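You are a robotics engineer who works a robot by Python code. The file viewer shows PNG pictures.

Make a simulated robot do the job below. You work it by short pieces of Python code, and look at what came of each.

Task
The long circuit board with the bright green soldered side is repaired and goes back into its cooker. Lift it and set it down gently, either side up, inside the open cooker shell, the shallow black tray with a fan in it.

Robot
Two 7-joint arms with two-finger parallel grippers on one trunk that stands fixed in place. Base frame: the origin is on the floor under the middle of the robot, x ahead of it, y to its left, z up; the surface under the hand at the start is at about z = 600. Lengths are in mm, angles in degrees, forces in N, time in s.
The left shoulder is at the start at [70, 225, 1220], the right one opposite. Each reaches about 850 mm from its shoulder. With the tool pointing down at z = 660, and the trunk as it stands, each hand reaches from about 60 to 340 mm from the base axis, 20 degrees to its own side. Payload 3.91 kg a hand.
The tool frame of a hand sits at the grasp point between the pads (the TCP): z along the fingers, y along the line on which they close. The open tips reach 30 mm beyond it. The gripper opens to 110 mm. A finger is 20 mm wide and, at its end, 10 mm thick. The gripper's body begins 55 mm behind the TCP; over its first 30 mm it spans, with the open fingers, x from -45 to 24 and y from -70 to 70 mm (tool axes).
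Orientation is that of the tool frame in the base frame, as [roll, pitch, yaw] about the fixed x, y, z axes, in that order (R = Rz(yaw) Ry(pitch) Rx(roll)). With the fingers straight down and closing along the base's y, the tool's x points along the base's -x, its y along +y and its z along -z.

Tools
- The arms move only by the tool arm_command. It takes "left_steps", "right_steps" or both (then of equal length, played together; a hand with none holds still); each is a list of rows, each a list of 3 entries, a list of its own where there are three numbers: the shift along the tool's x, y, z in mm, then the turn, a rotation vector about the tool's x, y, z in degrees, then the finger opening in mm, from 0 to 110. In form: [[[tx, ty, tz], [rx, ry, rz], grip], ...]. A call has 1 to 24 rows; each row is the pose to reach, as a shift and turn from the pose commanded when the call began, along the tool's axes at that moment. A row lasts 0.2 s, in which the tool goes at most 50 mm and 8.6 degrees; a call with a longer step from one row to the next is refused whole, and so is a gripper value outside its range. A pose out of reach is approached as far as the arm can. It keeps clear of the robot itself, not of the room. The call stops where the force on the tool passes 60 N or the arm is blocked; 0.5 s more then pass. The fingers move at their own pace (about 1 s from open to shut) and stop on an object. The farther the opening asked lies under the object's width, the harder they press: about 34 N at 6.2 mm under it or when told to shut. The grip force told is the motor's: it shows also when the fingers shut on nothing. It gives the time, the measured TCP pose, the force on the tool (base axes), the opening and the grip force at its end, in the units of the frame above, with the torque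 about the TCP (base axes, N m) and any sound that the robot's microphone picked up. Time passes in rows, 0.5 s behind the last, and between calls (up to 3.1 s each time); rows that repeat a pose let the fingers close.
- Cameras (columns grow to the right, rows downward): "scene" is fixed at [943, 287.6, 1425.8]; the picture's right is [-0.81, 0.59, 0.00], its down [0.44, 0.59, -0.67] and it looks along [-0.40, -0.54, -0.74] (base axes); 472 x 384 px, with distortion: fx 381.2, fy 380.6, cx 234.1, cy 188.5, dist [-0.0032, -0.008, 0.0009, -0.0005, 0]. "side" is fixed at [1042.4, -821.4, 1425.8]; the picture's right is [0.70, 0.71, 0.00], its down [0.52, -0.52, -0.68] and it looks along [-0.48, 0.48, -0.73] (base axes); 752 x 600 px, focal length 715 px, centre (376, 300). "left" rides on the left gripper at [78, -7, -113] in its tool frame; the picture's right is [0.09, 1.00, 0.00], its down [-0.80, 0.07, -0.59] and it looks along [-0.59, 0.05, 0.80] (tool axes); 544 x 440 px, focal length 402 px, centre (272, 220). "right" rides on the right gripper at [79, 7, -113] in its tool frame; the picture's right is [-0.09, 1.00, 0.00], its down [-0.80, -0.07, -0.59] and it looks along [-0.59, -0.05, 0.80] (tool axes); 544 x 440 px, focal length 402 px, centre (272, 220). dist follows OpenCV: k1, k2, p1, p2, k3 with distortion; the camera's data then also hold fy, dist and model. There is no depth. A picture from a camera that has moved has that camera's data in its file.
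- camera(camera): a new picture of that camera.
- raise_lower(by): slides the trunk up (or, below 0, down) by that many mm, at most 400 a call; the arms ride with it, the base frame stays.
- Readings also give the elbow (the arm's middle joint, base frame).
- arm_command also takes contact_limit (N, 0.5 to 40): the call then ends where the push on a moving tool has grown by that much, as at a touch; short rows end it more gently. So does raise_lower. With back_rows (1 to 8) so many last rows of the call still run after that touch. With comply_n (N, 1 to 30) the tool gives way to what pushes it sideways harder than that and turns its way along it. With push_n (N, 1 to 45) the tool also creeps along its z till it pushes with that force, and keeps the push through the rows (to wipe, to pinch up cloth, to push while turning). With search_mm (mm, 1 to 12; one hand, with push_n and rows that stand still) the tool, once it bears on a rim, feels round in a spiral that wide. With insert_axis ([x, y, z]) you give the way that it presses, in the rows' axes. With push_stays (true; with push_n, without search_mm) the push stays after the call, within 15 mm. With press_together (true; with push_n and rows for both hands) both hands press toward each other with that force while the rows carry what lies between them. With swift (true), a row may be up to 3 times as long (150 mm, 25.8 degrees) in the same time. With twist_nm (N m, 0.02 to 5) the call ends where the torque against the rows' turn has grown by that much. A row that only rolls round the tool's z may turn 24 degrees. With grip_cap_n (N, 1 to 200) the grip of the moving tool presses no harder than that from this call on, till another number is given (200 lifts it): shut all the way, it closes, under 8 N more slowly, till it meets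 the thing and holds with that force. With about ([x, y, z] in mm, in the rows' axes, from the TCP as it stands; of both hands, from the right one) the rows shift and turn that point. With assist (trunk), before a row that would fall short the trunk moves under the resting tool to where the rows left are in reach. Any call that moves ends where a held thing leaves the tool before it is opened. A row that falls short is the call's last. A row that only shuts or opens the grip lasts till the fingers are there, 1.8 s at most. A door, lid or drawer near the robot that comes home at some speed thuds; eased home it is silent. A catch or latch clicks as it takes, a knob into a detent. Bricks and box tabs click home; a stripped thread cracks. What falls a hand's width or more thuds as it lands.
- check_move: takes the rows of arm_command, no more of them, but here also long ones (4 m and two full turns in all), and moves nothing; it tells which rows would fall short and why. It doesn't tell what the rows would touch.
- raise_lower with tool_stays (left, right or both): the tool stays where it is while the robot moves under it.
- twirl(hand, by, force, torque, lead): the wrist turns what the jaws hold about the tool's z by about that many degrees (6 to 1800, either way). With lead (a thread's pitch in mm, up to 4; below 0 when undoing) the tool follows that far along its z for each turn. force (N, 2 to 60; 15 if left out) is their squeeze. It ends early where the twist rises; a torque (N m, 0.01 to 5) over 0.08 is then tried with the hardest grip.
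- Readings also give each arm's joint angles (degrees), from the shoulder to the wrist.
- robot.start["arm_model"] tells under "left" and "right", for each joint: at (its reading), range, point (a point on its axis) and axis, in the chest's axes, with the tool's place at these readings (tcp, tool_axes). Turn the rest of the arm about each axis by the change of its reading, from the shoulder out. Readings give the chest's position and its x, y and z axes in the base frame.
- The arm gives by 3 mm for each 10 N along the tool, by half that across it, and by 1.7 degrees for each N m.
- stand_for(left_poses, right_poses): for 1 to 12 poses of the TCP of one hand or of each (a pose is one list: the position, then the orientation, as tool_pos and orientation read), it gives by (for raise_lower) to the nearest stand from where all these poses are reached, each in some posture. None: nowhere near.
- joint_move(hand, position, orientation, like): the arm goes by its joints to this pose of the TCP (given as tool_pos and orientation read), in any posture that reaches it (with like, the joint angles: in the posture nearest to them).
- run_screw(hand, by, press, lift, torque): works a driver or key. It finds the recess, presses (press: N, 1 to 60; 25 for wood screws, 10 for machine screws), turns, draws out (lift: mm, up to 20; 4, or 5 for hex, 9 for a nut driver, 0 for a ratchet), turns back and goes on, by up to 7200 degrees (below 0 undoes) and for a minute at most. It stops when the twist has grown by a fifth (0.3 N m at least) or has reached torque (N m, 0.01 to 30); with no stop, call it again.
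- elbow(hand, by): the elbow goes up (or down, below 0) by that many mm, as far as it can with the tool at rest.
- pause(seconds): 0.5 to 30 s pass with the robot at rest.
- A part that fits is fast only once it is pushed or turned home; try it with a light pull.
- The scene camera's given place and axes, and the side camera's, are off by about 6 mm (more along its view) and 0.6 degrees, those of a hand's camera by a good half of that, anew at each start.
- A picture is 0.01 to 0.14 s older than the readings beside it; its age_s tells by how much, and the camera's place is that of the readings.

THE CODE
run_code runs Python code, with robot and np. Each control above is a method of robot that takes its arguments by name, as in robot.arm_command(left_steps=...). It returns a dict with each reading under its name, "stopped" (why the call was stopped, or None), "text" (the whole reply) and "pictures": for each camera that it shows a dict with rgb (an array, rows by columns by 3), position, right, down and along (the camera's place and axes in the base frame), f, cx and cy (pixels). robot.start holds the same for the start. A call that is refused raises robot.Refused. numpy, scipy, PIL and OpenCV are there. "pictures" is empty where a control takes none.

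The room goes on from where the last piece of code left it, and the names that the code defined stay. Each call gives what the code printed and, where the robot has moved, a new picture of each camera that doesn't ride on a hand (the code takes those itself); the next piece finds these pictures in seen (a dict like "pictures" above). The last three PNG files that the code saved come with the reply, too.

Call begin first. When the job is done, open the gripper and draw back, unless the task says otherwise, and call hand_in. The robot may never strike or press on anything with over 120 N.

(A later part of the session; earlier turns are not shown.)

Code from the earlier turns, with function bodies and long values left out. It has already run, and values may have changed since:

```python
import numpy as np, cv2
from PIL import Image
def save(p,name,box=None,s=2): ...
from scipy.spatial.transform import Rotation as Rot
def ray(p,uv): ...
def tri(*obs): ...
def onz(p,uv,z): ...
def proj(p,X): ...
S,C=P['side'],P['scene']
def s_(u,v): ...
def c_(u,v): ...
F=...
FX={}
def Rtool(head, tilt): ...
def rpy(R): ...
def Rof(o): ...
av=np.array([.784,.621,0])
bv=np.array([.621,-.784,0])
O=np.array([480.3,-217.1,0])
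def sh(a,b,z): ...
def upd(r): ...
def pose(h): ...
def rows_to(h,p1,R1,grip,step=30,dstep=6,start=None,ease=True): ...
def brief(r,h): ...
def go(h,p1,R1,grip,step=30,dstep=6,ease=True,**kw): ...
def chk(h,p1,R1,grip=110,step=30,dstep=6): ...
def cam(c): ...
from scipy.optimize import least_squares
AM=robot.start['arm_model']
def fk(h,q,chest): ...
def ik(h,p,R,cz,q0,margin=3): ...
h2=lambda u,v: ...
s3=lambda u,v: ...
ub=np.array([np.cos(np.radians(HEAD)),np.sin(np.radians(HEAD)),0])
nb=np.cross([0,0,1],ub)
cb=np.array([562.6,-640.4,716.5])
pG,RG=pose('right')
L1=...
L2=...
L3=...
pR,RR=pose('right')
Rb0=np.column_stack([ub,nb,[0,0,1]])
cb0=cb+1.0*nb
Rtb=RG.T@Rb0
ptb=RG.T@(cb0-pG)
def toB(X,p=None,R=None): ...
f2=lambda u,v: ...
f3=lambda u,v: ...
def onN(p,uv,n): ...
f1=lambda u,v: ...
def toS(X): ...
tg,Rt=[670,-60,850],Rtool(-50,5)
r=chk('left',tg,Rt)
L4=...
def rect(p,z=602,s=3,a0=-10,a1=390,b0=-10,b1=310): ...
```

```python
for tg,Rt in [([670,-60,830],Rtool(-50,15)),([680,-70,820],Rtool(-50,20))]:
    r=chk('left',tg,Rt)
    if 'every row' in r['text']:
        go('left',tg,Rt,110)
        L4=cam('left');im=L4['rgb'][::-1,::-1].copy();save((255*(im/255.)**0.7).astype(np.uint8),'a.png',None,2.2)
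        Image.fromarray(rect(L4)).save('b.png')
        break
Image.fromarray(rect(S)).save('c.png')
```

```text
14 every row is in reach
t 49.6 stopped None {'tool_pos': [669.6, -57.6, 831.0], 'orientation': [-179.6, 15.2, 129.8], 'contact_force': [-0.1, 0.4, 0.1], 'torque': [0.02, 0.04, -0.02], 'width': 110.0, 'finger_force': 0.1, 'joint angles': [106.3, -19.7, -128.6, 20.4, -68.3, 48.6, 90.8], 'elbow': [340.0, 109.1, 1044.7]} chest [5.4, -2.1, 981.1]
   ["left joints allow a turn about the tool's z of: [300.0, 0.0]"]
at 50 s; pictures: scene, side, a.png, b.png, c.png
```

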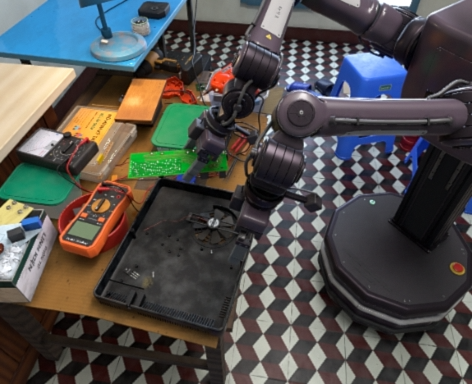

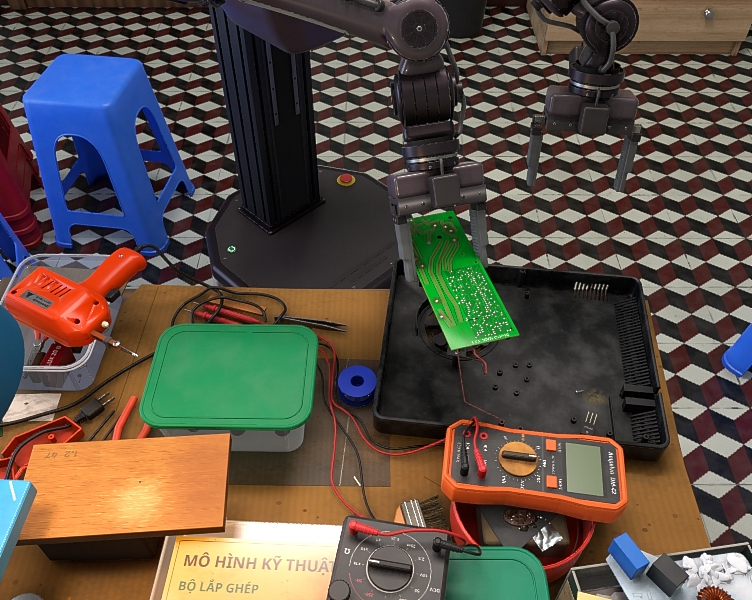

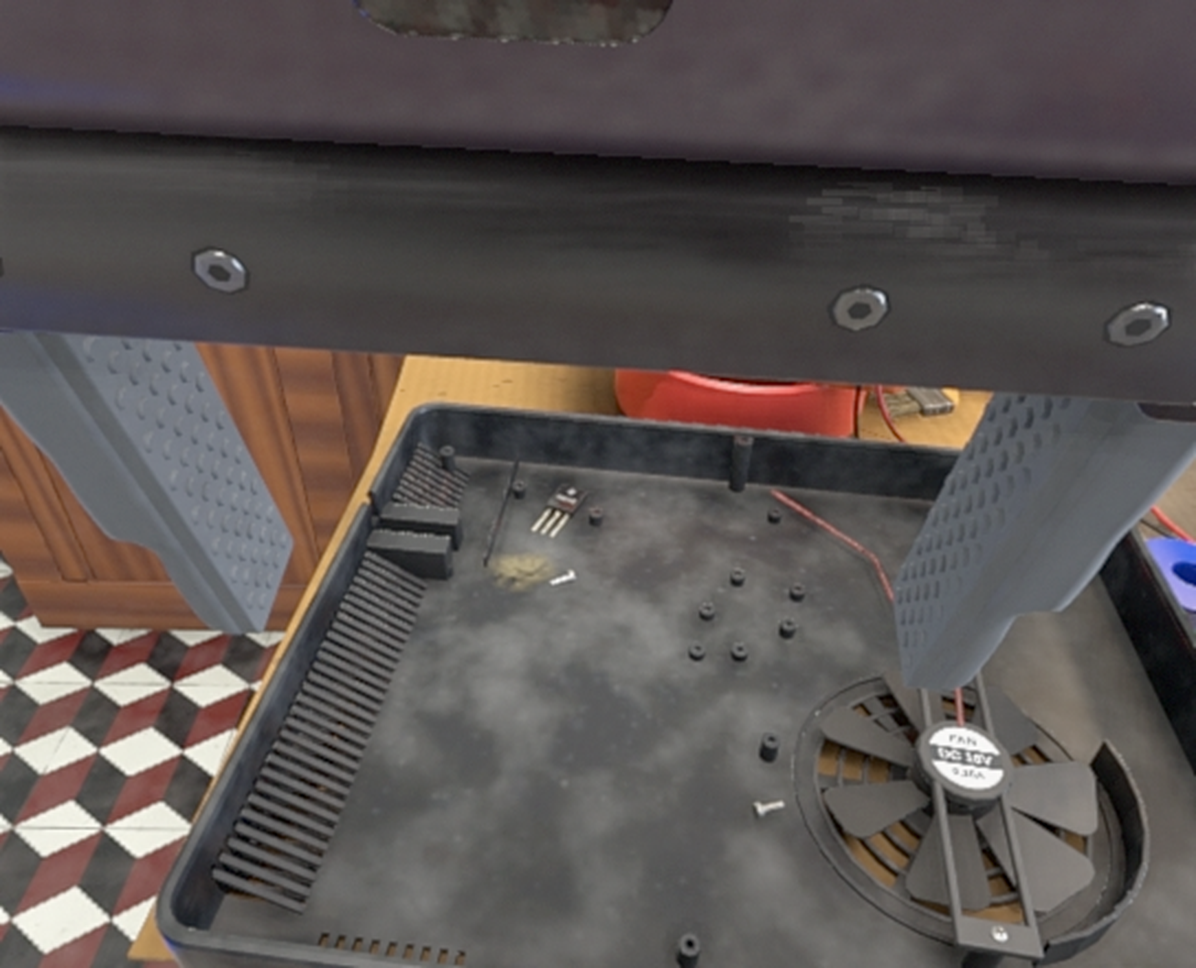

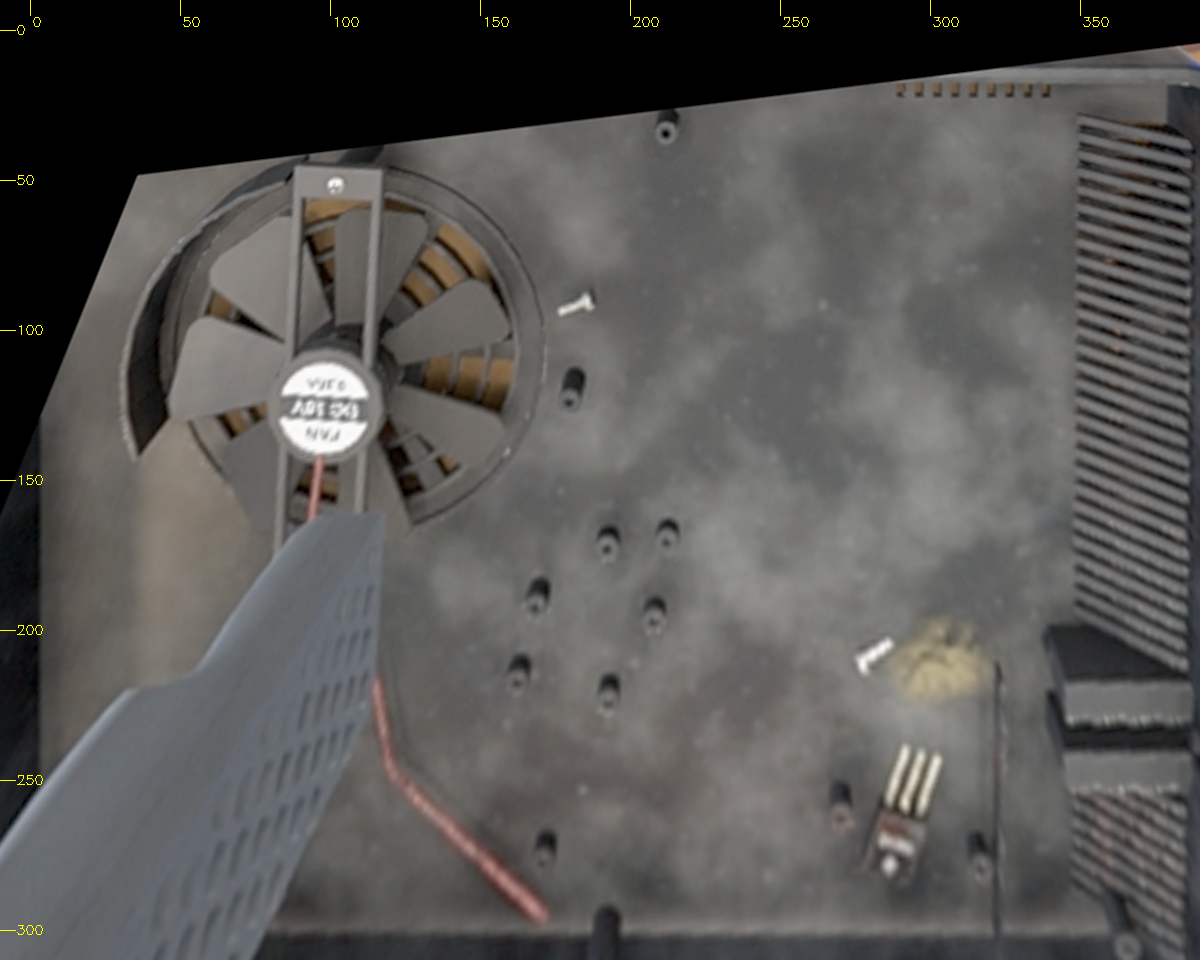

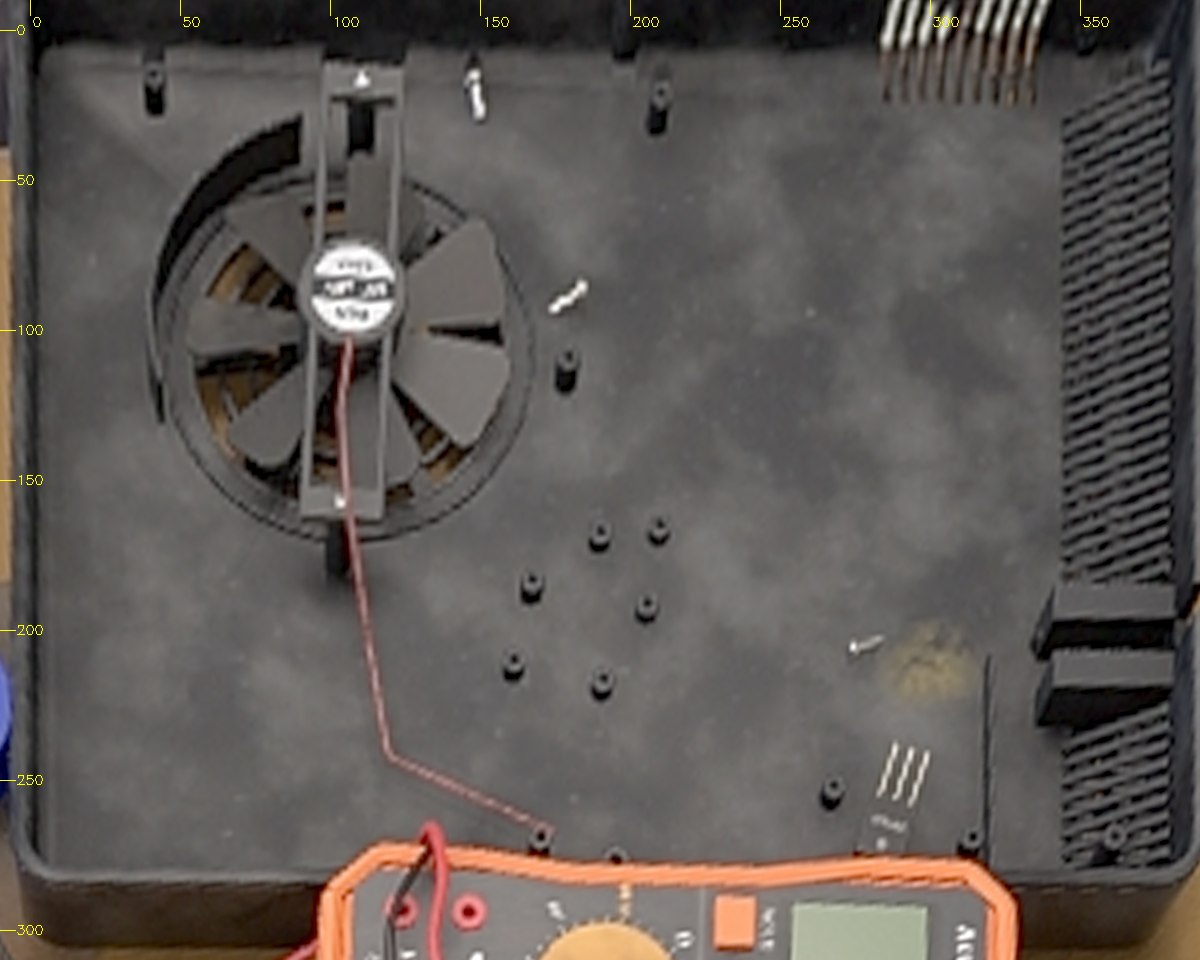

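```python
tg,Rt=[640,190,850],Rtool(-70,48)
r=chk('left',tg,Rt)
if 'every row' in r['text']: go('left',tg,Rt,110)
ptb2=ptb.copy();ptb2[1]=-1.0
def place_pose(a,b,head,slope=6.0,floor=601.5):
    Rp=Rtool(head,35.1-slope);Rb=Rp@Rtb
    c=sh(a,b,0);c[2]=floor-(Rb@np.array([-48,20,-29]))[2]
    return c-Rp@ptb2,Rp,c,Rb
pP,RP,cP,RbP=place_pose(257,135,-54.5)
print(pP,rpy(RP),cP,'traf z',(cP+RbP@[95,15,-14])[2],'finger',(cP+RbP@[-21,43,-20])[2])
chk('right',pP+[0,0,80],RP,72)
qn=np.array([74.1,-5.4,-36.1,21.6,-30.6,-80.3,101.8])
for cz in [980,940,900,860]:
    for dz in [0,60,120]:
        print(cz,dz,ik('right',pP+[0,0,dz],RP,cz,qn))
```

```text
12 every row is in reach
t 53.2 stopped None {'tool_pos': [638.6, 189.2, 848.6], 'orientation': [179.7, 48.0, 110.0], 'contact_force': [0.1, -0.3, 0.5], 'torque': [-0.01, 0.0, 0.0], 'width': 110.0, 'finger_force': 0.0, 'joint angles': [102.5, 50.6, -98.8, 77.4, -50.3, 36.4, 63.0], 'elbow': [270.1, 442.0, 1020.9]} chest [4.9, -1.4, 978.6]
   ["left joints allow a turn about the tool's z of: [260.0, -120.0]"]
[ 747.54080215 -136.27064275  641.05905296] [180.0, 29.1, 125.5] [ 765.623      -163.343       625.26278867] traf z 601.4553803968665 finger 607.6986227856052
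11 right hand would fall short: row 3, 4, 5, 6, 7, 8, 9, 10, 11 (row 3: joint 1, 2 at its end (1 is at the shoulder); short by 18.0 mm and 2.0 degrees; another posture of the arm reaches the last pose; with assist the robot looks for a place from which the rows are in reach)
980 0 (array([ 71.2, -12. , -34.3,   7. ,  -0. , -69.4,  79.2]), np.float64(4.5), np.float64(0.6), array([ 351., -151.,  902.]))
980 60 (array([ 74.7,  -7.7, -36.5,  14.8, -23. , -77.2,  97.9]), np.float64(0.0), np.float64(0.0), array([ 360., -173.,  918.]))
980 120 (array([ 77.2,  -5.8, -32.1,  21. , -31.3, -85. , 102.2]), np.float64(0.0), np.float64(0.0), array([ 364., -184.,  931.]))
940 0 (array([ 74.1,  -9.4, -36.6,  11.1, -16.1, -74.3,  92.6]), np.float64(0.0), np.float64(0.0), array([ 358., -164.,  875.]))
940 60 (array([ 76.2,  -6.1, -33.7,  19.6, -29.5, -82.6, 101.6]), np.float64(0.0), np.float64(0.0), array([ 363., -182.,  885.]))
940 120 (array([ 80. ,  -5.8, -28.9,  22.1, -33.3, -89.1, 101.8]), np.float64(0.0), np.float64(0.0), array([ 366., -184.,  906.]))
900 0 (array([ 75.3,  -6.7, -35.3,  17.5, -26.9, -80. , 100.4]), np.float64(0.0), np.float64(0.0), array([ 361., -178.,  841.]))
900 60 (array([ 78.5,  -5.7, -30.4,  21.8, -32.5, -87.2, 102.2]), np.float64(0.0), np.float64(0.0), array([ 365., -184.,  858.]))
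900 120 (array([ 83.6,  -6.4, -26.1,  21.3, -33.5, -92.3, 100.1]), np.float64(0.0), np.float64(0.0), array([ 368., -182.,  885.]))
860 0 (array([ 77.2,  -5.8, -32.1,  21. , -31.3, -85. , 102.2]), np.float64(0.0), np.float64(0.0), array([ 364., -184.,  811.]))
860 60 (array([ 81.7,  -6.1, -27.4,  21.9, -33.6, -90.9, 101.1]), np.float64(0.0), np.float64(0.0), array([ 367., -184.,  835.]))
860 120 (array([ 88.2,  -7.4, -24.2,  18.6, -31.6, -94.4,  96.8]), np.float64(0.0), np.float64(0.0), array([ 367., -178.,  869.]))
at 53 s; pictures: scene, side
```

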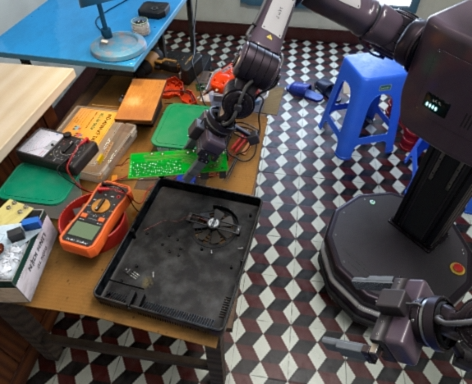

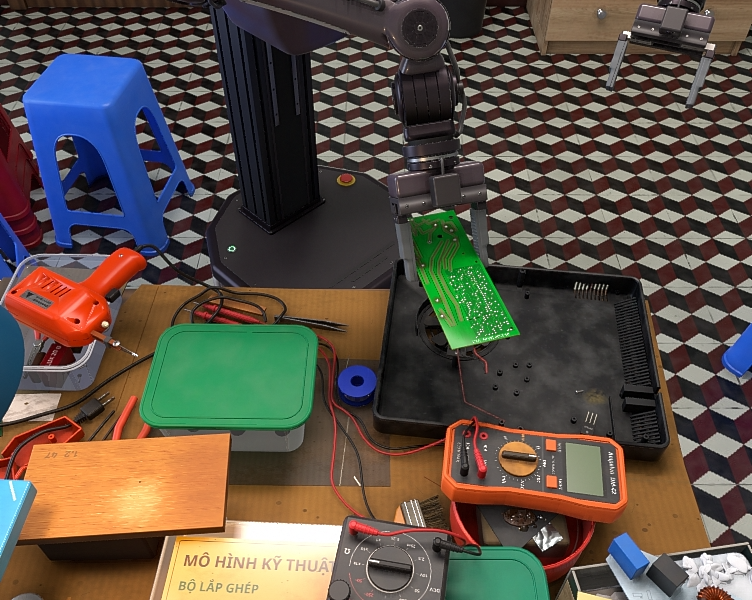

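```python
RG_=np.array(AM['right']['range'])
def ikc(p,R,cz,q0,h='right'):
    rg=np.array(AM[h]['range']);ch=np.array([4,-1.5,cz]);lo,hi=rg[:,0]+1,rg[:,1]-1
    q0=np.clip(q0,lo+.01,hi-.01)
    def f(q):
        T,Rr,_=fk(h,q,ch)
        mar=np.maximum(0,12-np.minimum(q-rg[:,0],rg[:,1]-q))
        return np.r_[T-p,Rot.from_matrix(R.T@Rr).as_rotvec(degrees=True)*5,(q-q0)*0.02,mar*0.05]
    s=least_squares(f,q0,bounds=(lo,hi));e=f(s.x)
    return s.x,np.linalg.norm(e[:3]),np.linalg.norm(e[3:6])/5,fk(h,s.x,ch)[2][3]
np.set_printoptions(suppress=True,linewidth=150)
def sim(way,q,n=6):
    for (p0,h0,t0,c0),(p1,h1,t1,c1) in zip(way[:-1],way[1:]):
        for s in np.linspace(0,1,n+1)[1:]:
            p=np.array(p0)*(1-s)+np.array(p1)*s
            q,e,er,el=ikc(p,Rtool(h0*(1-s)+h1*s,t0*(1-s)+t1*s),c0*(1-s)+c1*s,q)
            print(p.round(),q.round(),round(e,1),round(er,1),el.round())
    return q
# backwards from above the place
q=sim([(pP+[0,0,110],-54.5,35,940),([640,-280,790],-35,35,979),([480,-490,800],-35,35,979)],np.array([80.,-5.8,-28.9,22.1,-33.3,-89.1,101.8]),8)
```

```text
[ 734. -154.  756.] [ 70.   1. -31.  41. -41. -94. 107.] 0.0 0.0 [ 359. -216.  859.]
[ 721. -172.  761.] [ 65.   4. -26.  51. -46. -97. 107.] 0.0 0.0 [ 350. -233.  838.]
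[ 707. -190.  766.] [  60.    6.  -22.   59.  -50. -100.  106.] 0.0 0.0 [ 339. -246.  821.]
[ 694. -208.  771.] [  56.    7.  -17.   66.  -54. -102.  104.] 0.0 0.0 [ 328. -254.  807.]
[ 680. -226.  775.] [  51.    8.  -12.   72.  -57. -103.  101.] 0.0 0.0 [ 316. -259.  794.]
[ 667. -244.  780.] [  48.    8.   -7.   77.  -60. -104.   97.] 0.0 0.0 [ 304. -261.  783.]
[ 653. -262.  785.] [  44.    7.   -2.   82.  -61. -105.   92.] 0.0 0.0 [ 292. -262.  774.]
[ 640. -280.  790.] [  41.    7.    3.   87.  -63. -105.   87.] 0.0 0.0 [ 280. -260.  767.]
[ 620. -306.  791.] [  37.    6.    9.   93.  -62. -106.   81.] 0.0 0.0 [ 266. -258.  754.]
[ 600. -332.  792.] [  34.    5.   14.   98.  -60. -107.   74.] 0.0 0.0 [ 254. -256.  743.]
[ 580. -359.  794.] [  31.    5.   19.  103.  -59. -107.   67.] 0.0 0.0 [ 243. -254.  734.]
[ 560. -385.  795.] [  30.    4.   25.  106.  -57. -107.   60.] 0.0 0.0 [ 234. -251.  728.]
[ 540. -411.  796.] [  28.    3.   30.  109.  -55. -107.   53.] 0.0 0.0 [ 228. -248.  724.]
[ 520. -438.  798.] [  28.    2.   36.  112.  -53. -106.   45.] 0.0 0.0 [ 225. -244.  722.]
[ 500. -464.  799.] [  28.    1.   41.  114.  -52. -106.   38.] 0.0 0.0 [ 226. -241.  722.]
[ 480. -490.  800.] [  29.    0.   47.  115.  -50. -106.   30.] 0.0 0.0 [ 229. -240.  724.]
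at 53 s; pictures: none, as the robot has not moved
```

```python
def sweep(p,R,cz,q,zs):
    ch=np.array([4,-1.5,cz])
    for ez in zs:
        def f(qq):
            T,Rr,pts=fk('right',qq,ch)
            return np.r_[T-p,Rot.from_matrix(R.T@Rr).as_rotvec(degrees=True)*5,(pts[3][2]-ez)*.5,(qq-q)*0.01]
        s=least_squares(f,q);q=s.x;print('  ',ez,q.round(),np.linalg.norm(f(q)[:7]).round(1),fk('right',q,ch)[2][3].round())
for p,hd,cz in [([480,-490,800],-35,979),([480,-490,800],-35,1060),([500,-520,810],-40,1080)]:
    print(p,hd,cz)
    sweep(np.array(p),Rtool(hd,35),cz,np.array([14.3,116.3,-20.3,110.7,-56.9,-7.5,147.4]),cz+np.arange(120,-241,-40))
```

```text
[480, -490, 800] -35 979
   1099 [ -4. 114.  -4. 114. -56. -13. 153.] 0.0 [  99. -498. 1099.]
   1059 [ -2. 106.   1. 113. -64. -17. 149.] 0.0 [  94. -513. 1059.]
   1019 [ -5.  97.   9. 112. -72. -21. 146.] 0.0 [  94. -521. 1019.]
   979 [ 62.  88. -52. 111. -79. -26. 143.] 0.2 [  98. -523.  979.]
   939 [ 19.  81.  -3. 110. -86. -31. 140.] 0.0 [ 106. -520.  939.]
   899 [ 18.  72.   4. 108. -94. -38. 138.] 0.0 [ 119. -509.  899.]
   859 [  21.   62.    9.  106. -104.  -45.  137.] 0.0 [ 139. -491.  859.]
   819 [  27.   50.   15.  103. -119.  -55.  139.] 0.0 [ 174. -456.  819.]
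   779 [  37.   33.   21.   98. -151.  -68.  156.] 8.0 [ 234. -394.  793.]
   739 [  34.   33.   24.  100. -146.  -69.  151.] 25.8 [ 224. -394.  785.]
[480, -490, 800] -35 1060
   1180 [-20. 117.  -6. 113. -41. -19. 155.] 0.0 [ 135. -492. 1180.]
   1140 [-17. 108.  -2. 112. -48. -22. 149.] 0.0 [ 117. -510. 1140.]
   1100 [-17.  99.   4. 111. -55. -26. 144.] 0.0 [ 104. -520. 1100.]
   1060 [-55.  91.  48. 110. -61. -30. 140.] 0.2 [  95. -523. 1060.]
   1020 [ -2.  82.   1. 110. -67. -35. 135.] 0.0 [  89. -521. 1020.]
   980 [ -2.  74.   7. 109. -73. -40. 131.] 0.0 [  88. -513.  980.]
   940 [  0.  66.  11. 108. -79. -45. 127.] 0.0 [  91. -499.  940.]
   900 [  3.  56.  16. 106. -86. -52. 123.] 0.0 [  99. -477.  900.]
   860 [  8.  46.  21. 105. -94. -60. 119.] 0.0 [ 117. -443.  860.]
   820 [  18.   29.   31.  101. -113.  -76.  118.] 0.0 [ 168. -376.  820.]
[500, -520, 810] -40 1080
   1200 [-30. 120.  -0. 105. -39. -16. 159.] 0.0 [ 163. -484. 1200.]
   1160 [-31. 110.   8. 104. -47. -20. 152.] 0.0 [ 141. -505. 1160.]
   1120 [-39. 101.  23. 103. -54. -25. 146.] 0.0 [ 126. -517. 1120.]
   1080 [-83.  95.  74. 102. -60. -30. 141.] 0.0 [ 115. -521. 1080.]
   1040 [-156.   98.  153.  101.  -65.  -35.  135.] 0.0 [ 109. -519. 1040.]
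   1000 [-170.  106.  174.  100.  -70.  -41.  130.] 0.0 [ 106. -511. 1000.]
   960 [-172.  115.  184.   99.  -76.  -47.  125.] 0.0 [ 107. -497.  960.]
   920 [-172.  124.  192.   98.  -81.  -55.  119.] 0.0 [ 114. -474.  920.]
   880 [-169.  135.  200.   97.  -86.  -64.  112.] 0.0 [ 129. -440.  880.]
   840 [-164.  150.  211.   96.  -90.  -78.   99.] 0.0 [ 158. -382.  840.]
at 53 s; pictures: none, as the robot has not moved
```

```python
q=np.array([-2.,82,1,110,-67,-35,135])
q=sim([([480,-490,800],-35,35,1060),([620,-330,780],-30,35,1060),([700,-200,750],-45,35,1040),(pP+[0,0,75],-54.5,32,980),(pP+[0,0,60],-54.5,29,900),(pP,-54.5,29,900)],q,6)
```

```text
[ 503. -463.  797.] [ 17.  71. -12. 106. -75. -43. 134.] 0.0 0.0 [ 119. -507.  971.]
[ 527. -437.  793.] [ 29.  66. -23. 103. -78. -46. 135.] 0.0 0.0 [ 149. -495.  957.]
[ 550. -410.  790.] [ 39.  62. -32. 100. -79. -48. 137.] 0.0 0.0 [ 179. -483.  953.]
[ 573. -383.  787.] [ 47.  57. -41.  96. -79. -50. 138.] 0.0 0.0 [ 207. -469.  953.]
[ 597. -357.  783.] [ 53.  53. -47.  91. -78. -51. 138.] 0.0 0.0 [ 234. -453.  954.]
[ 620. -330.  780.] [ 57.  48. -52.  86. -77. -52. 138.] 0.0 0.0 [ 258. -434.  955.]
[ 633. -308.  775.] [ 62.  43. -57.  81. -78. -53. 143.] 0.0 0.0 [ 280. -415.  957.]
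[ 647. -287.  770.] [ 66.  38. -61.  76. -79. -53. 147.] 0.0 0.0 [ 301. -393.  960.]
[ 660. -265.  765.] [ 69.  32. -65.  70. -79. -54. 151.] 0.0 0.0 [ 320. -369.  964.]
[ 673. -243.  760.] [ 72.  26. -67.  63. -79. -54. 154.] 0.0 0.0 [ 336. -341.  967.]
[ 687. -222.  755.] [ 73.  20. -68.  55. -78. -55. 154.] 0.0 0.0 [ 349. -310.  967.]
[ 700. -200.  750.] [ 74.  14. -67.  45. -76. -57. 152.] 0.0 0.0 [ 358. -277.  967.]
[ 708. -189.  744.] [ 75.  10. -65.  39. -74. -58. 150.] 0.0 0.0 [ 362. -256.  963.]
[ 716. -179.  739.] [ 77.   5. -64.  32. -72. -58. 148.] 0.0 0.0 [ 366. -234.  962.]
[ 724. -168.  733.] [ 79.   1. -63.  23. -68. -59. 144.] 0.0 0.0 [ 367. -210.  962.]
[ 732. -158.  727.] [ 81.  -4. -59.  14. -62. -61. 137.] 0.0 0.0 [ 367. -184.  962.]
[ 740. -147.  722.] [ 80.  -6. -49.  12. -50. -69. 124.] 0.0 0.0 [ 365. -175.  951.]
[ 748. -136.  716.] [ 78.  -8. -42.  11. -34. -75. 110.] 0.0 0.0 [ 363. -167.  936.]
[ 748. -136.  714.] [ 79.  -7. -40.  13. -35. -77. 110.] 0.0 0.0 [ 364. -172.  923.]
[ 748. -136.  711.] [ 79.  -7. -39.  14. -37. -78. 110.] 0.0 0.0 [ 365. -173.  914.]
[ 748. -136.  709.] [ 80.  -7. -37.  14. -38. -79. 110.] 0.0 0.0 [ 365. -174.  906.]
[ 748. -136.  706.] [ 81.  -7. -36.  14. -39. -80. 110.] 0.0 0.0 [ 366. -175.  897.]
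[ 748. -136.  704.] [ 82.  -7. -34.  14. -39. -81. 109.] 0.0 0.0 [ 367. -176.  889.]
[ 748. -136.  701.] [ 83.  -7. -33.  14. -39. -83. 109.] 0.0 0.0 [ 367. -176.  881.]
[ 748. -136.  691.] [ 82.  -7. -34.  14. -39. -82. 109.] 0.0 0.0 [ 367. -176.  876.]
[ 748. -136.  681.] [ 81.  -7. -34.  14. -38. -81. 108.] 0.0 0.0 [ 366. -176.  871.]
[ 748. -136.  671.] [ 80.  -7. -35.  14. -36. -80. 108.] 0.0 0.0 [ 366. -175.  866.]
[ 748. -136.  661.] [ 79.  -7. -36.  14. -35. -79. 107.] 0.0 0.0 [ 365. -175.  862.]
[ 748. -136.  651.] [ 78.  -7. -36.  14. -33. -78. 106.] 0.0 0.0 [ 364. -174.  857.]
[ 748. -136.  641.] [ 78.  -7. -37.  14. -31. -78. 104.] 0.0 0.0 [ 363. -173.  852.]
at 53 s; pictures: none, as the robot has not moved
```

```python
r=upd(robot.raise_lower(by=80));brief(r,'right')
tg,Rt=[475,-490,810],Rtool(-35,35)
r=chk('right',tg,Rt,72,step=20)
if 'every row' in r['text']:
    go('right',tg,Rt,72,step=20)
V9=cam('right');save(V9,'a.png',None,1.5)
```

```text
t 54.8 stopped None {'tool_pos': [640.8, -300.9, 893.2], 'orientation': [179.9, 35.3, 150.0], 'contact_force': [0.3, -0.4, -1.7], 'torque': [0.03, 0.03, 0.0], 'width': 81.7, 'finger_force': 20.8, 'joint angles': [-57.4, 142.3, 52.2, 89.5, -65.9, -9.4, 168.2], 'elbow': [285.3, -395.9, 1182.4]} chest [5.0, -0.3, 1059.7]
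17 every row is in reach
t 58.6 stopped None {'tool_pos': [474.3, -490.0, 809.8], 'orientation': [-179.9, 35.2, 145.0], 'contact_force': [-0.6, 0.3, -1.8], 'torque': [0.01, -0.01, -0.02], 'width': 81.7, 'finger_force': 20.2, 'joint angles': [-39.6, 88.1, 36.4, 112.7, -65.6, -31.2, 139.8], 'elbow': [83.2, -525.1, 1050.8]} chest [4.7, -1.1, 1060.5]
   ["right joints allow a turn about the tool's z of: [30.0, -310.0]"]
at 59 s; pictures: scene, side, a.png
```

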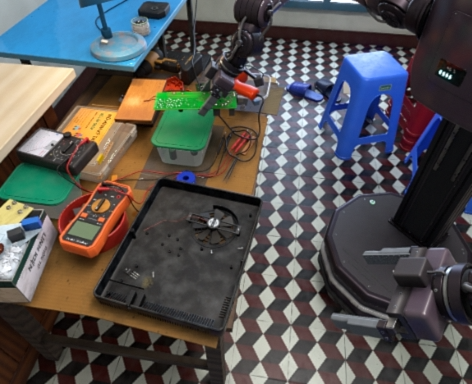

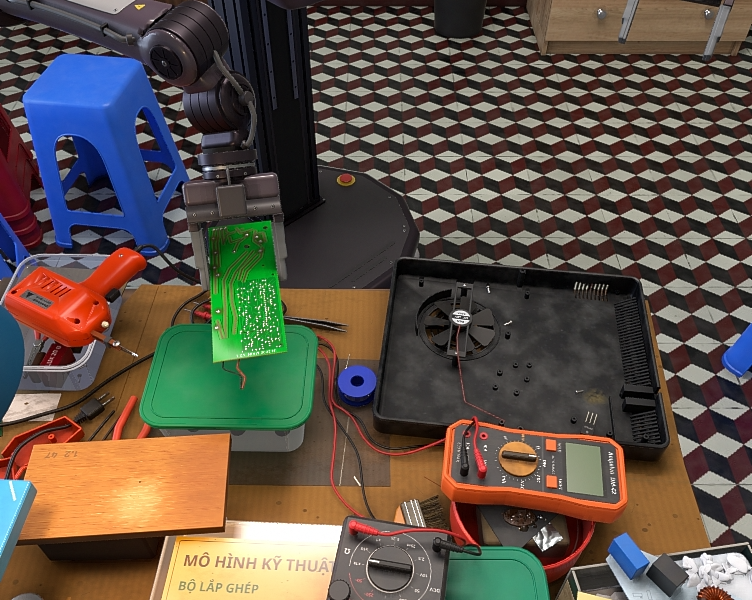

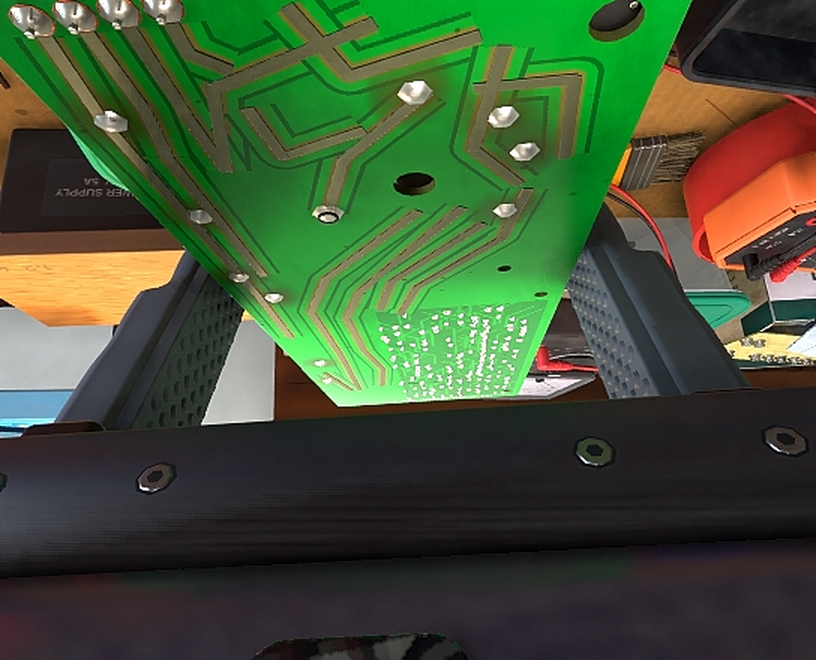

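```python
r=upd(robot.elbow(hand='right',by=-70));brief(r,'right')
chk('right',[620,-330,780],Rtool(-30,35),72,step=20)
chk('right',[690,-210,760],Rtool(-42,35),72,step=20)
```

```text
t 60.3 stopped None {'tool_pos': [474.5, -490.3, 812.5], 'orientation': [-179.8, 34.9, 145.0], 'contact_force': [-0.8, 0.1, -1.3], 'torque': [-0.01, 0.01, -0.01], 'width': 81.6, 'finger_force': 20.3, 'joint angles': [-4.7, 75.4, 11.6, 111.0, -76.5, -38.4, 134.1], 'elbow': [84.3, -516.3, 987.1]} chest [5.1, -0.5, 1057.7]
14 every row is in reach
21 every row is in reach
at 60 s; pictures: scene, side
```

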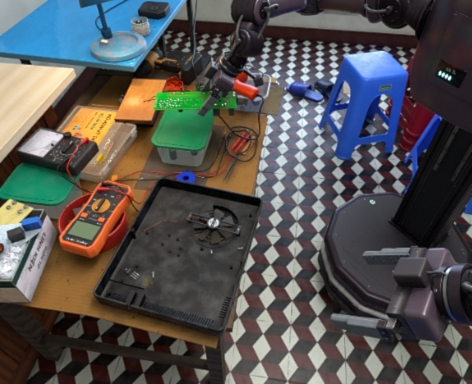

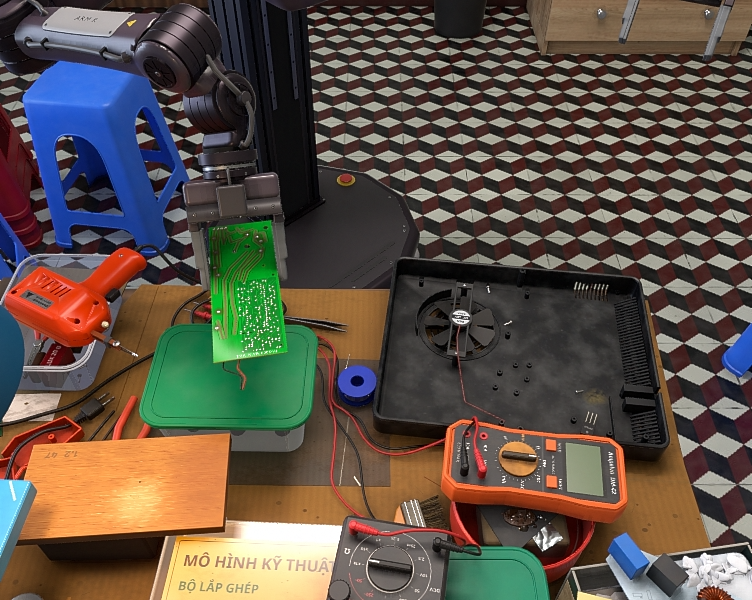

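```python
tg,Rt=[690,-205,790],Rtool(-42,35)
r=chk('right',tg,Rt,72,step=20)
if 'every row' in r['text']:
    go('right',tg,Rt,72,step=20)
```

```text
21 every row is in reach
t 65.6 stopped None {'tool_pos': [690.0, -205.2, 789.4], 'orientation': [179.8, 34.9, 137.8], 'contact_force': [-0.6, -0.2, -1.1], 'torque': [0.0, 0.01, -0.03], 'width': 81.7, 'finger_force': 21.0, 'joint angles': [82.3, 18.7, -82.2, 55.4, -80.5, -43.2, 163.9], 'elbow': [358.2, -305.5, 1025.3]} chest [5.7, 0.5, 1058.7]
   ["right joints allow a turn about the tool's z of: [200.0, -360.0]"]
at 66 s; pictures: scene, side
```

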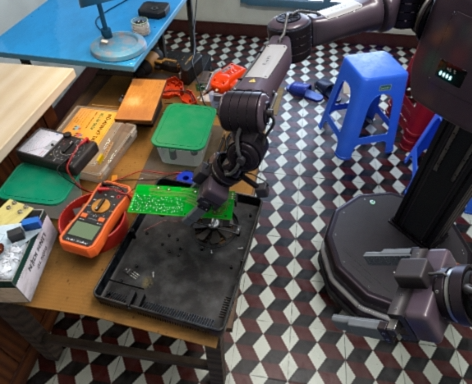

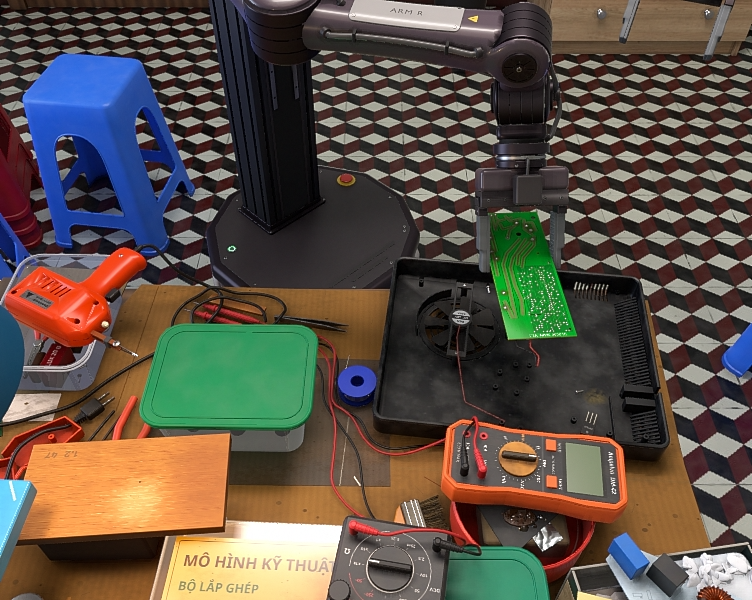

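```python
for dz in [150,175,200]:
    chk('right',pP+[0,0,dz],RP,72,step=10,dstep=2)
```

```text
12 every row is in reach
13 every row is in reach
14 every row is in reach
at 66 s; pictures: scene, side
```

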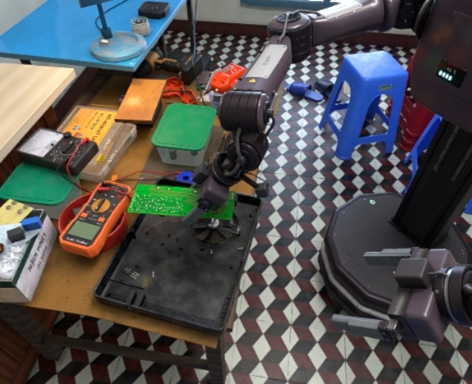

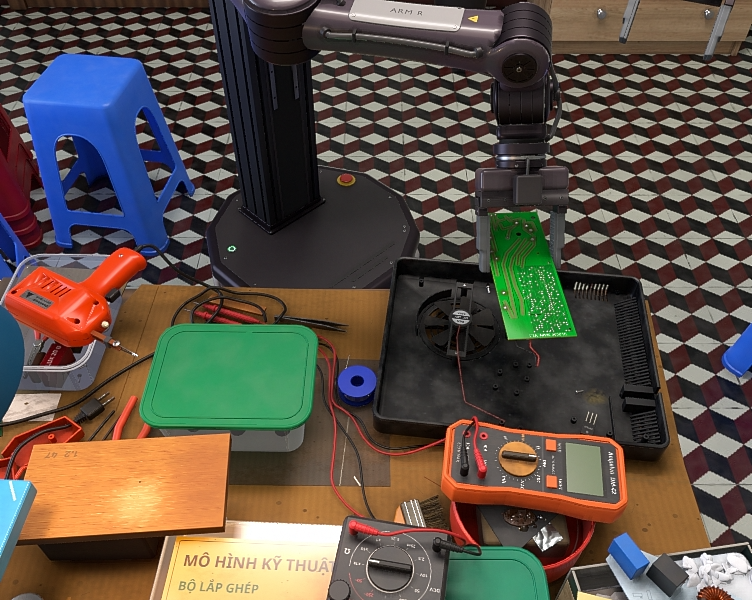

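```python
go('right',pP+[0,0,195],RP,72,step=10,dstep=2)
r=upd(robot.raise_lower(by=-135,contact_limit=6));brief(r,'right');brief(r,'left')
V10=cam('right');save(V10,'a.png',None,2)
save(cam('side'),'b.png',(420,200,700,480),4)
save(cam('scene'),'c.png',(80,160,300,350),5)
```

```text
t 69.6 stopped None {'tool_pos': [747.7, -136.0, 837.1], 'orientation': [-180.0, 29.3, 125.8], 'contact_force': [-0.5, -0.4, -2.6], 'torque': [-0.02, -0.05, 0.0], 'width': 81.7, 'finger_force': 21.0, 'joint angles': [86.4, -9.3, -39.6, 5.2, -46.4, -74.0, 116.9], 'elbow': [364.6, -165.6, 1050.8]} chest [6.7, 2.1, 1056.8]
   ["right joints allow a turn about the tool's z of: [60.0, -280.0]"]
t 78.5 stopped None {'tool_pos': [746.0, -134.5, 702.6], 'orientation': [-180.0, 29.3, 125.8], 'contact_force': [0.2, -0.6, -1.9], 'torque': [-0.03, 0.0, -0.02], 'width': 81.7, 'finger_force': 20.7, 'joint angles': [86.1, -9.3, -39.3, 5.6, -45.7, -74.4, 116.3], 'elbow': [364.7, -163.1, 918.4]} chest [4.7, 1.1, 921.5]
t 78.5 stopped None {'tool_pos': [637.2, 188.5, 794.0], 'orientation': [179.7, 48.0, 110.0], 'contact_force': [-0.1, 0.4, -1.3], 'torque': [-0.03, 0.0, 0.03], 'width': 110.0, 'finger_force': 0.0, 'joint angles': [103.7, 50.6, -100.6, 77.8, -49.2, 36.9, 63.9], 'elbow': [269.2, 446.4, 968.7]} chest [4.7, 1.1, 921.5]
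at 78 s; pictures: scene, side, a.png, b.png, c.png
```

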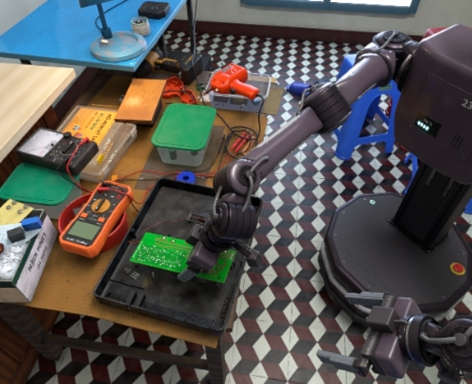

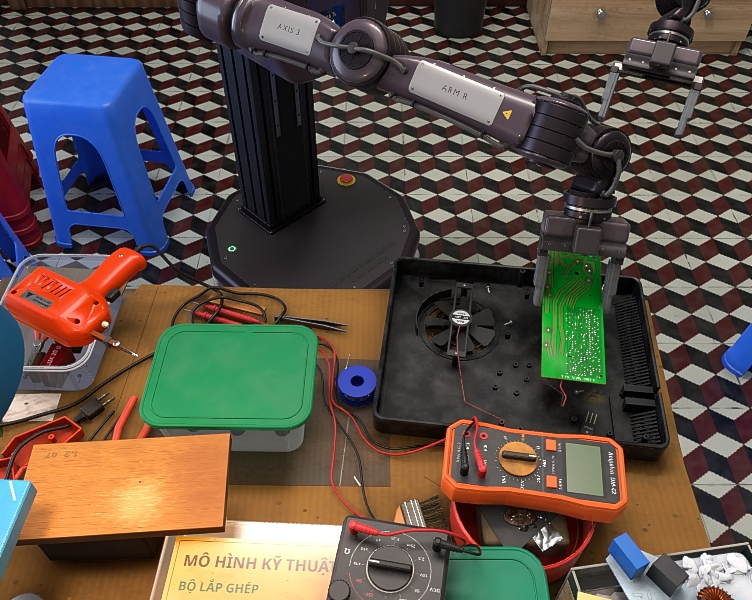

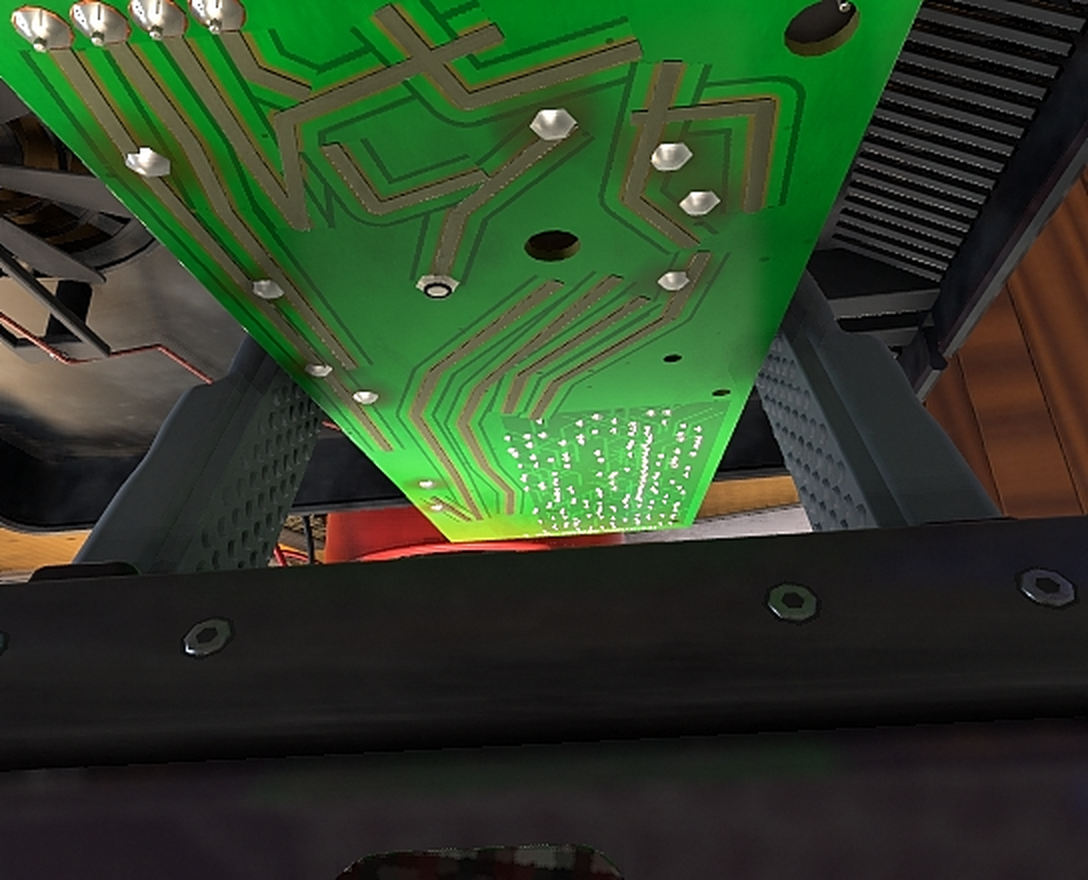

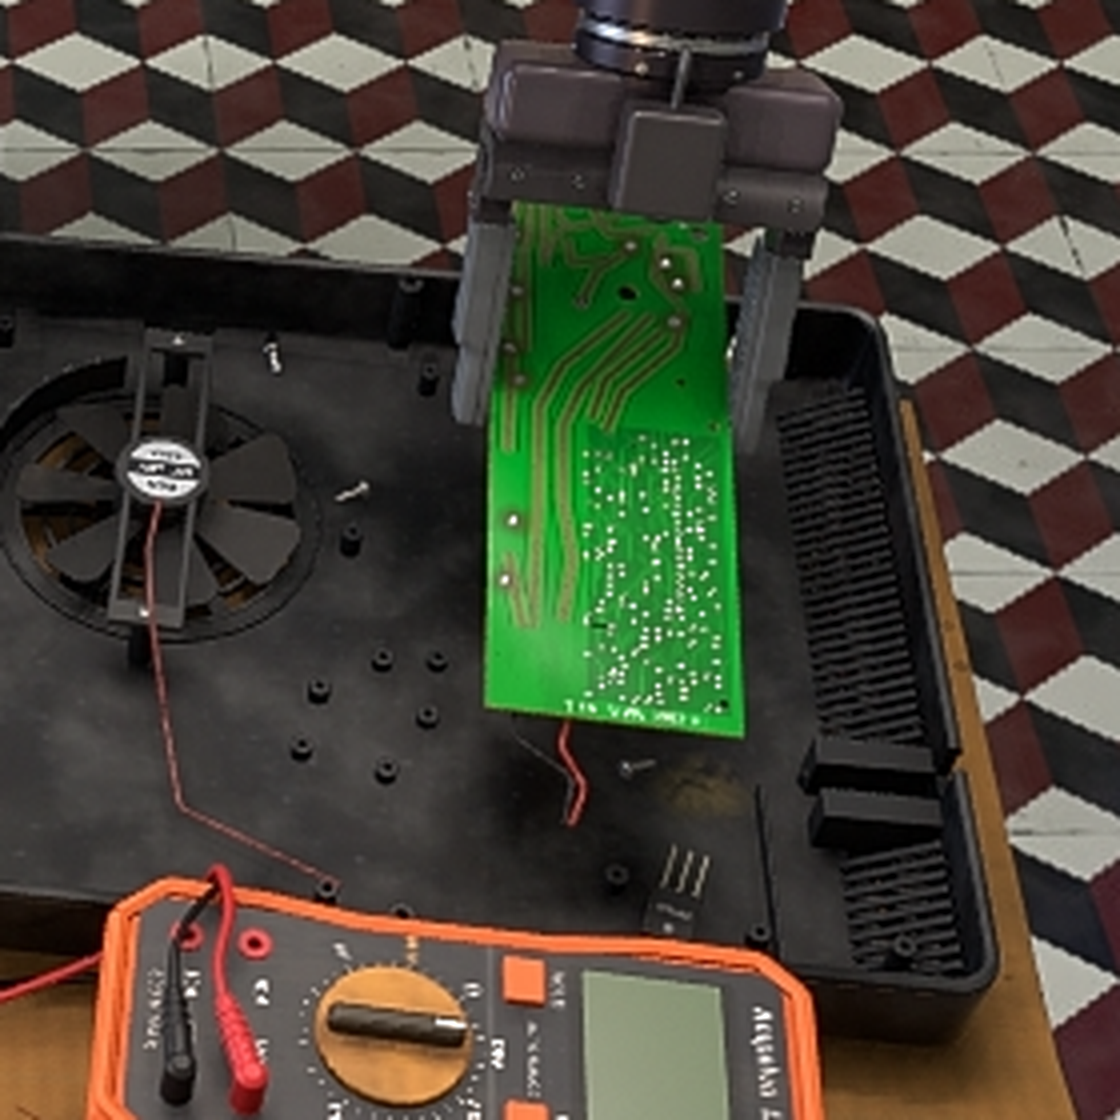

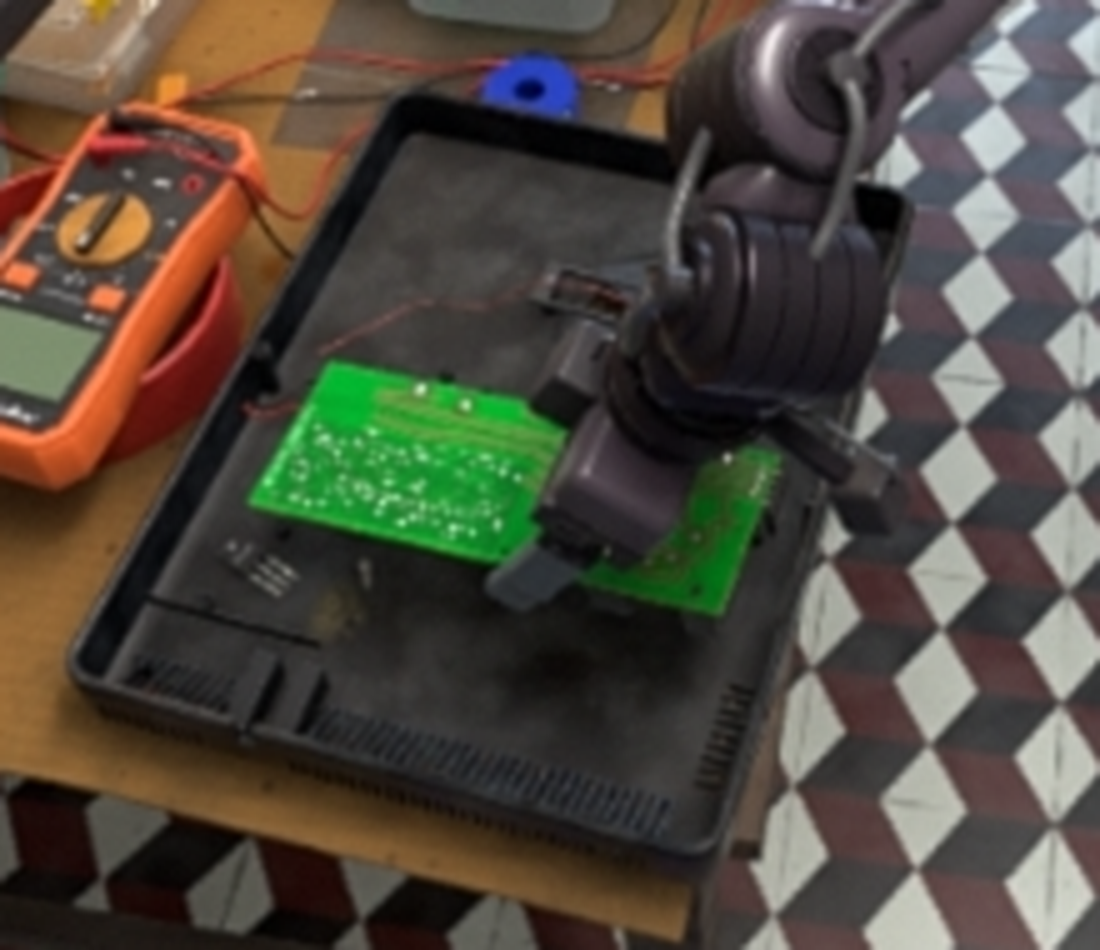

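```python
s4=lambda u,v:(420+u/4,200+v/4)
for k,a,b in [('farL',(744,737),(249,503)),('farR',(484,706),(331,362)),('wire',(571,823),(243,404)),('hole1',(699,232),(697,590))]:
    X,e=tri((S,s4(*a)),(C,c_(*b)));print(k,toS(X),e)
p,R=pose('right');Rb=R@Rtb;c=p+R@ptb2
for nm,v in [('farL',[115,42,0]),('farR',[115,-42,0]),('nearL',[-115,42,0]),('nearR',[-115,-42,0]),('rect',[-121,-30,-22]),('cap1',[-109,30,-29]),('cap2',[-48,20,-29]),('traf',[95,15,-14]),('hole1',[-102,33,0])]:
    print(nm,toS(c+Rb@v))
for tg,hd,tl in [([720,90,735],-85,48),([700,110,740],-78,48)]:
    chk('left',tg,Rtool(hd,tl))
```

```text
farL [292.6 243.3 675.5] [1.9, 1.9]
farR [209.9 240.1 674.9] [2.0, 2.0]
wire [237.7 275.6 664.6] [2.2, 2.2]
hole1 [292.4  29.7 697. ] [1.3, 1.3]
farL [294.2 248.9 675.4]
farR [210.2 245.3 675.2]
nearL [304.   20.3 698.7]
nearR [220.1  16.6 698.4]
rect [232.5   9.  677.2]
cap1 [292.   22.8 669.2]
cap2 [279.4  83.  663. ]
traf [268.2 226.4 663.4]
hole1 [294.5  32.8 697.3]
8 every row is in reach
7 every row is in reach
at 78 s; pictures: scene, side
```

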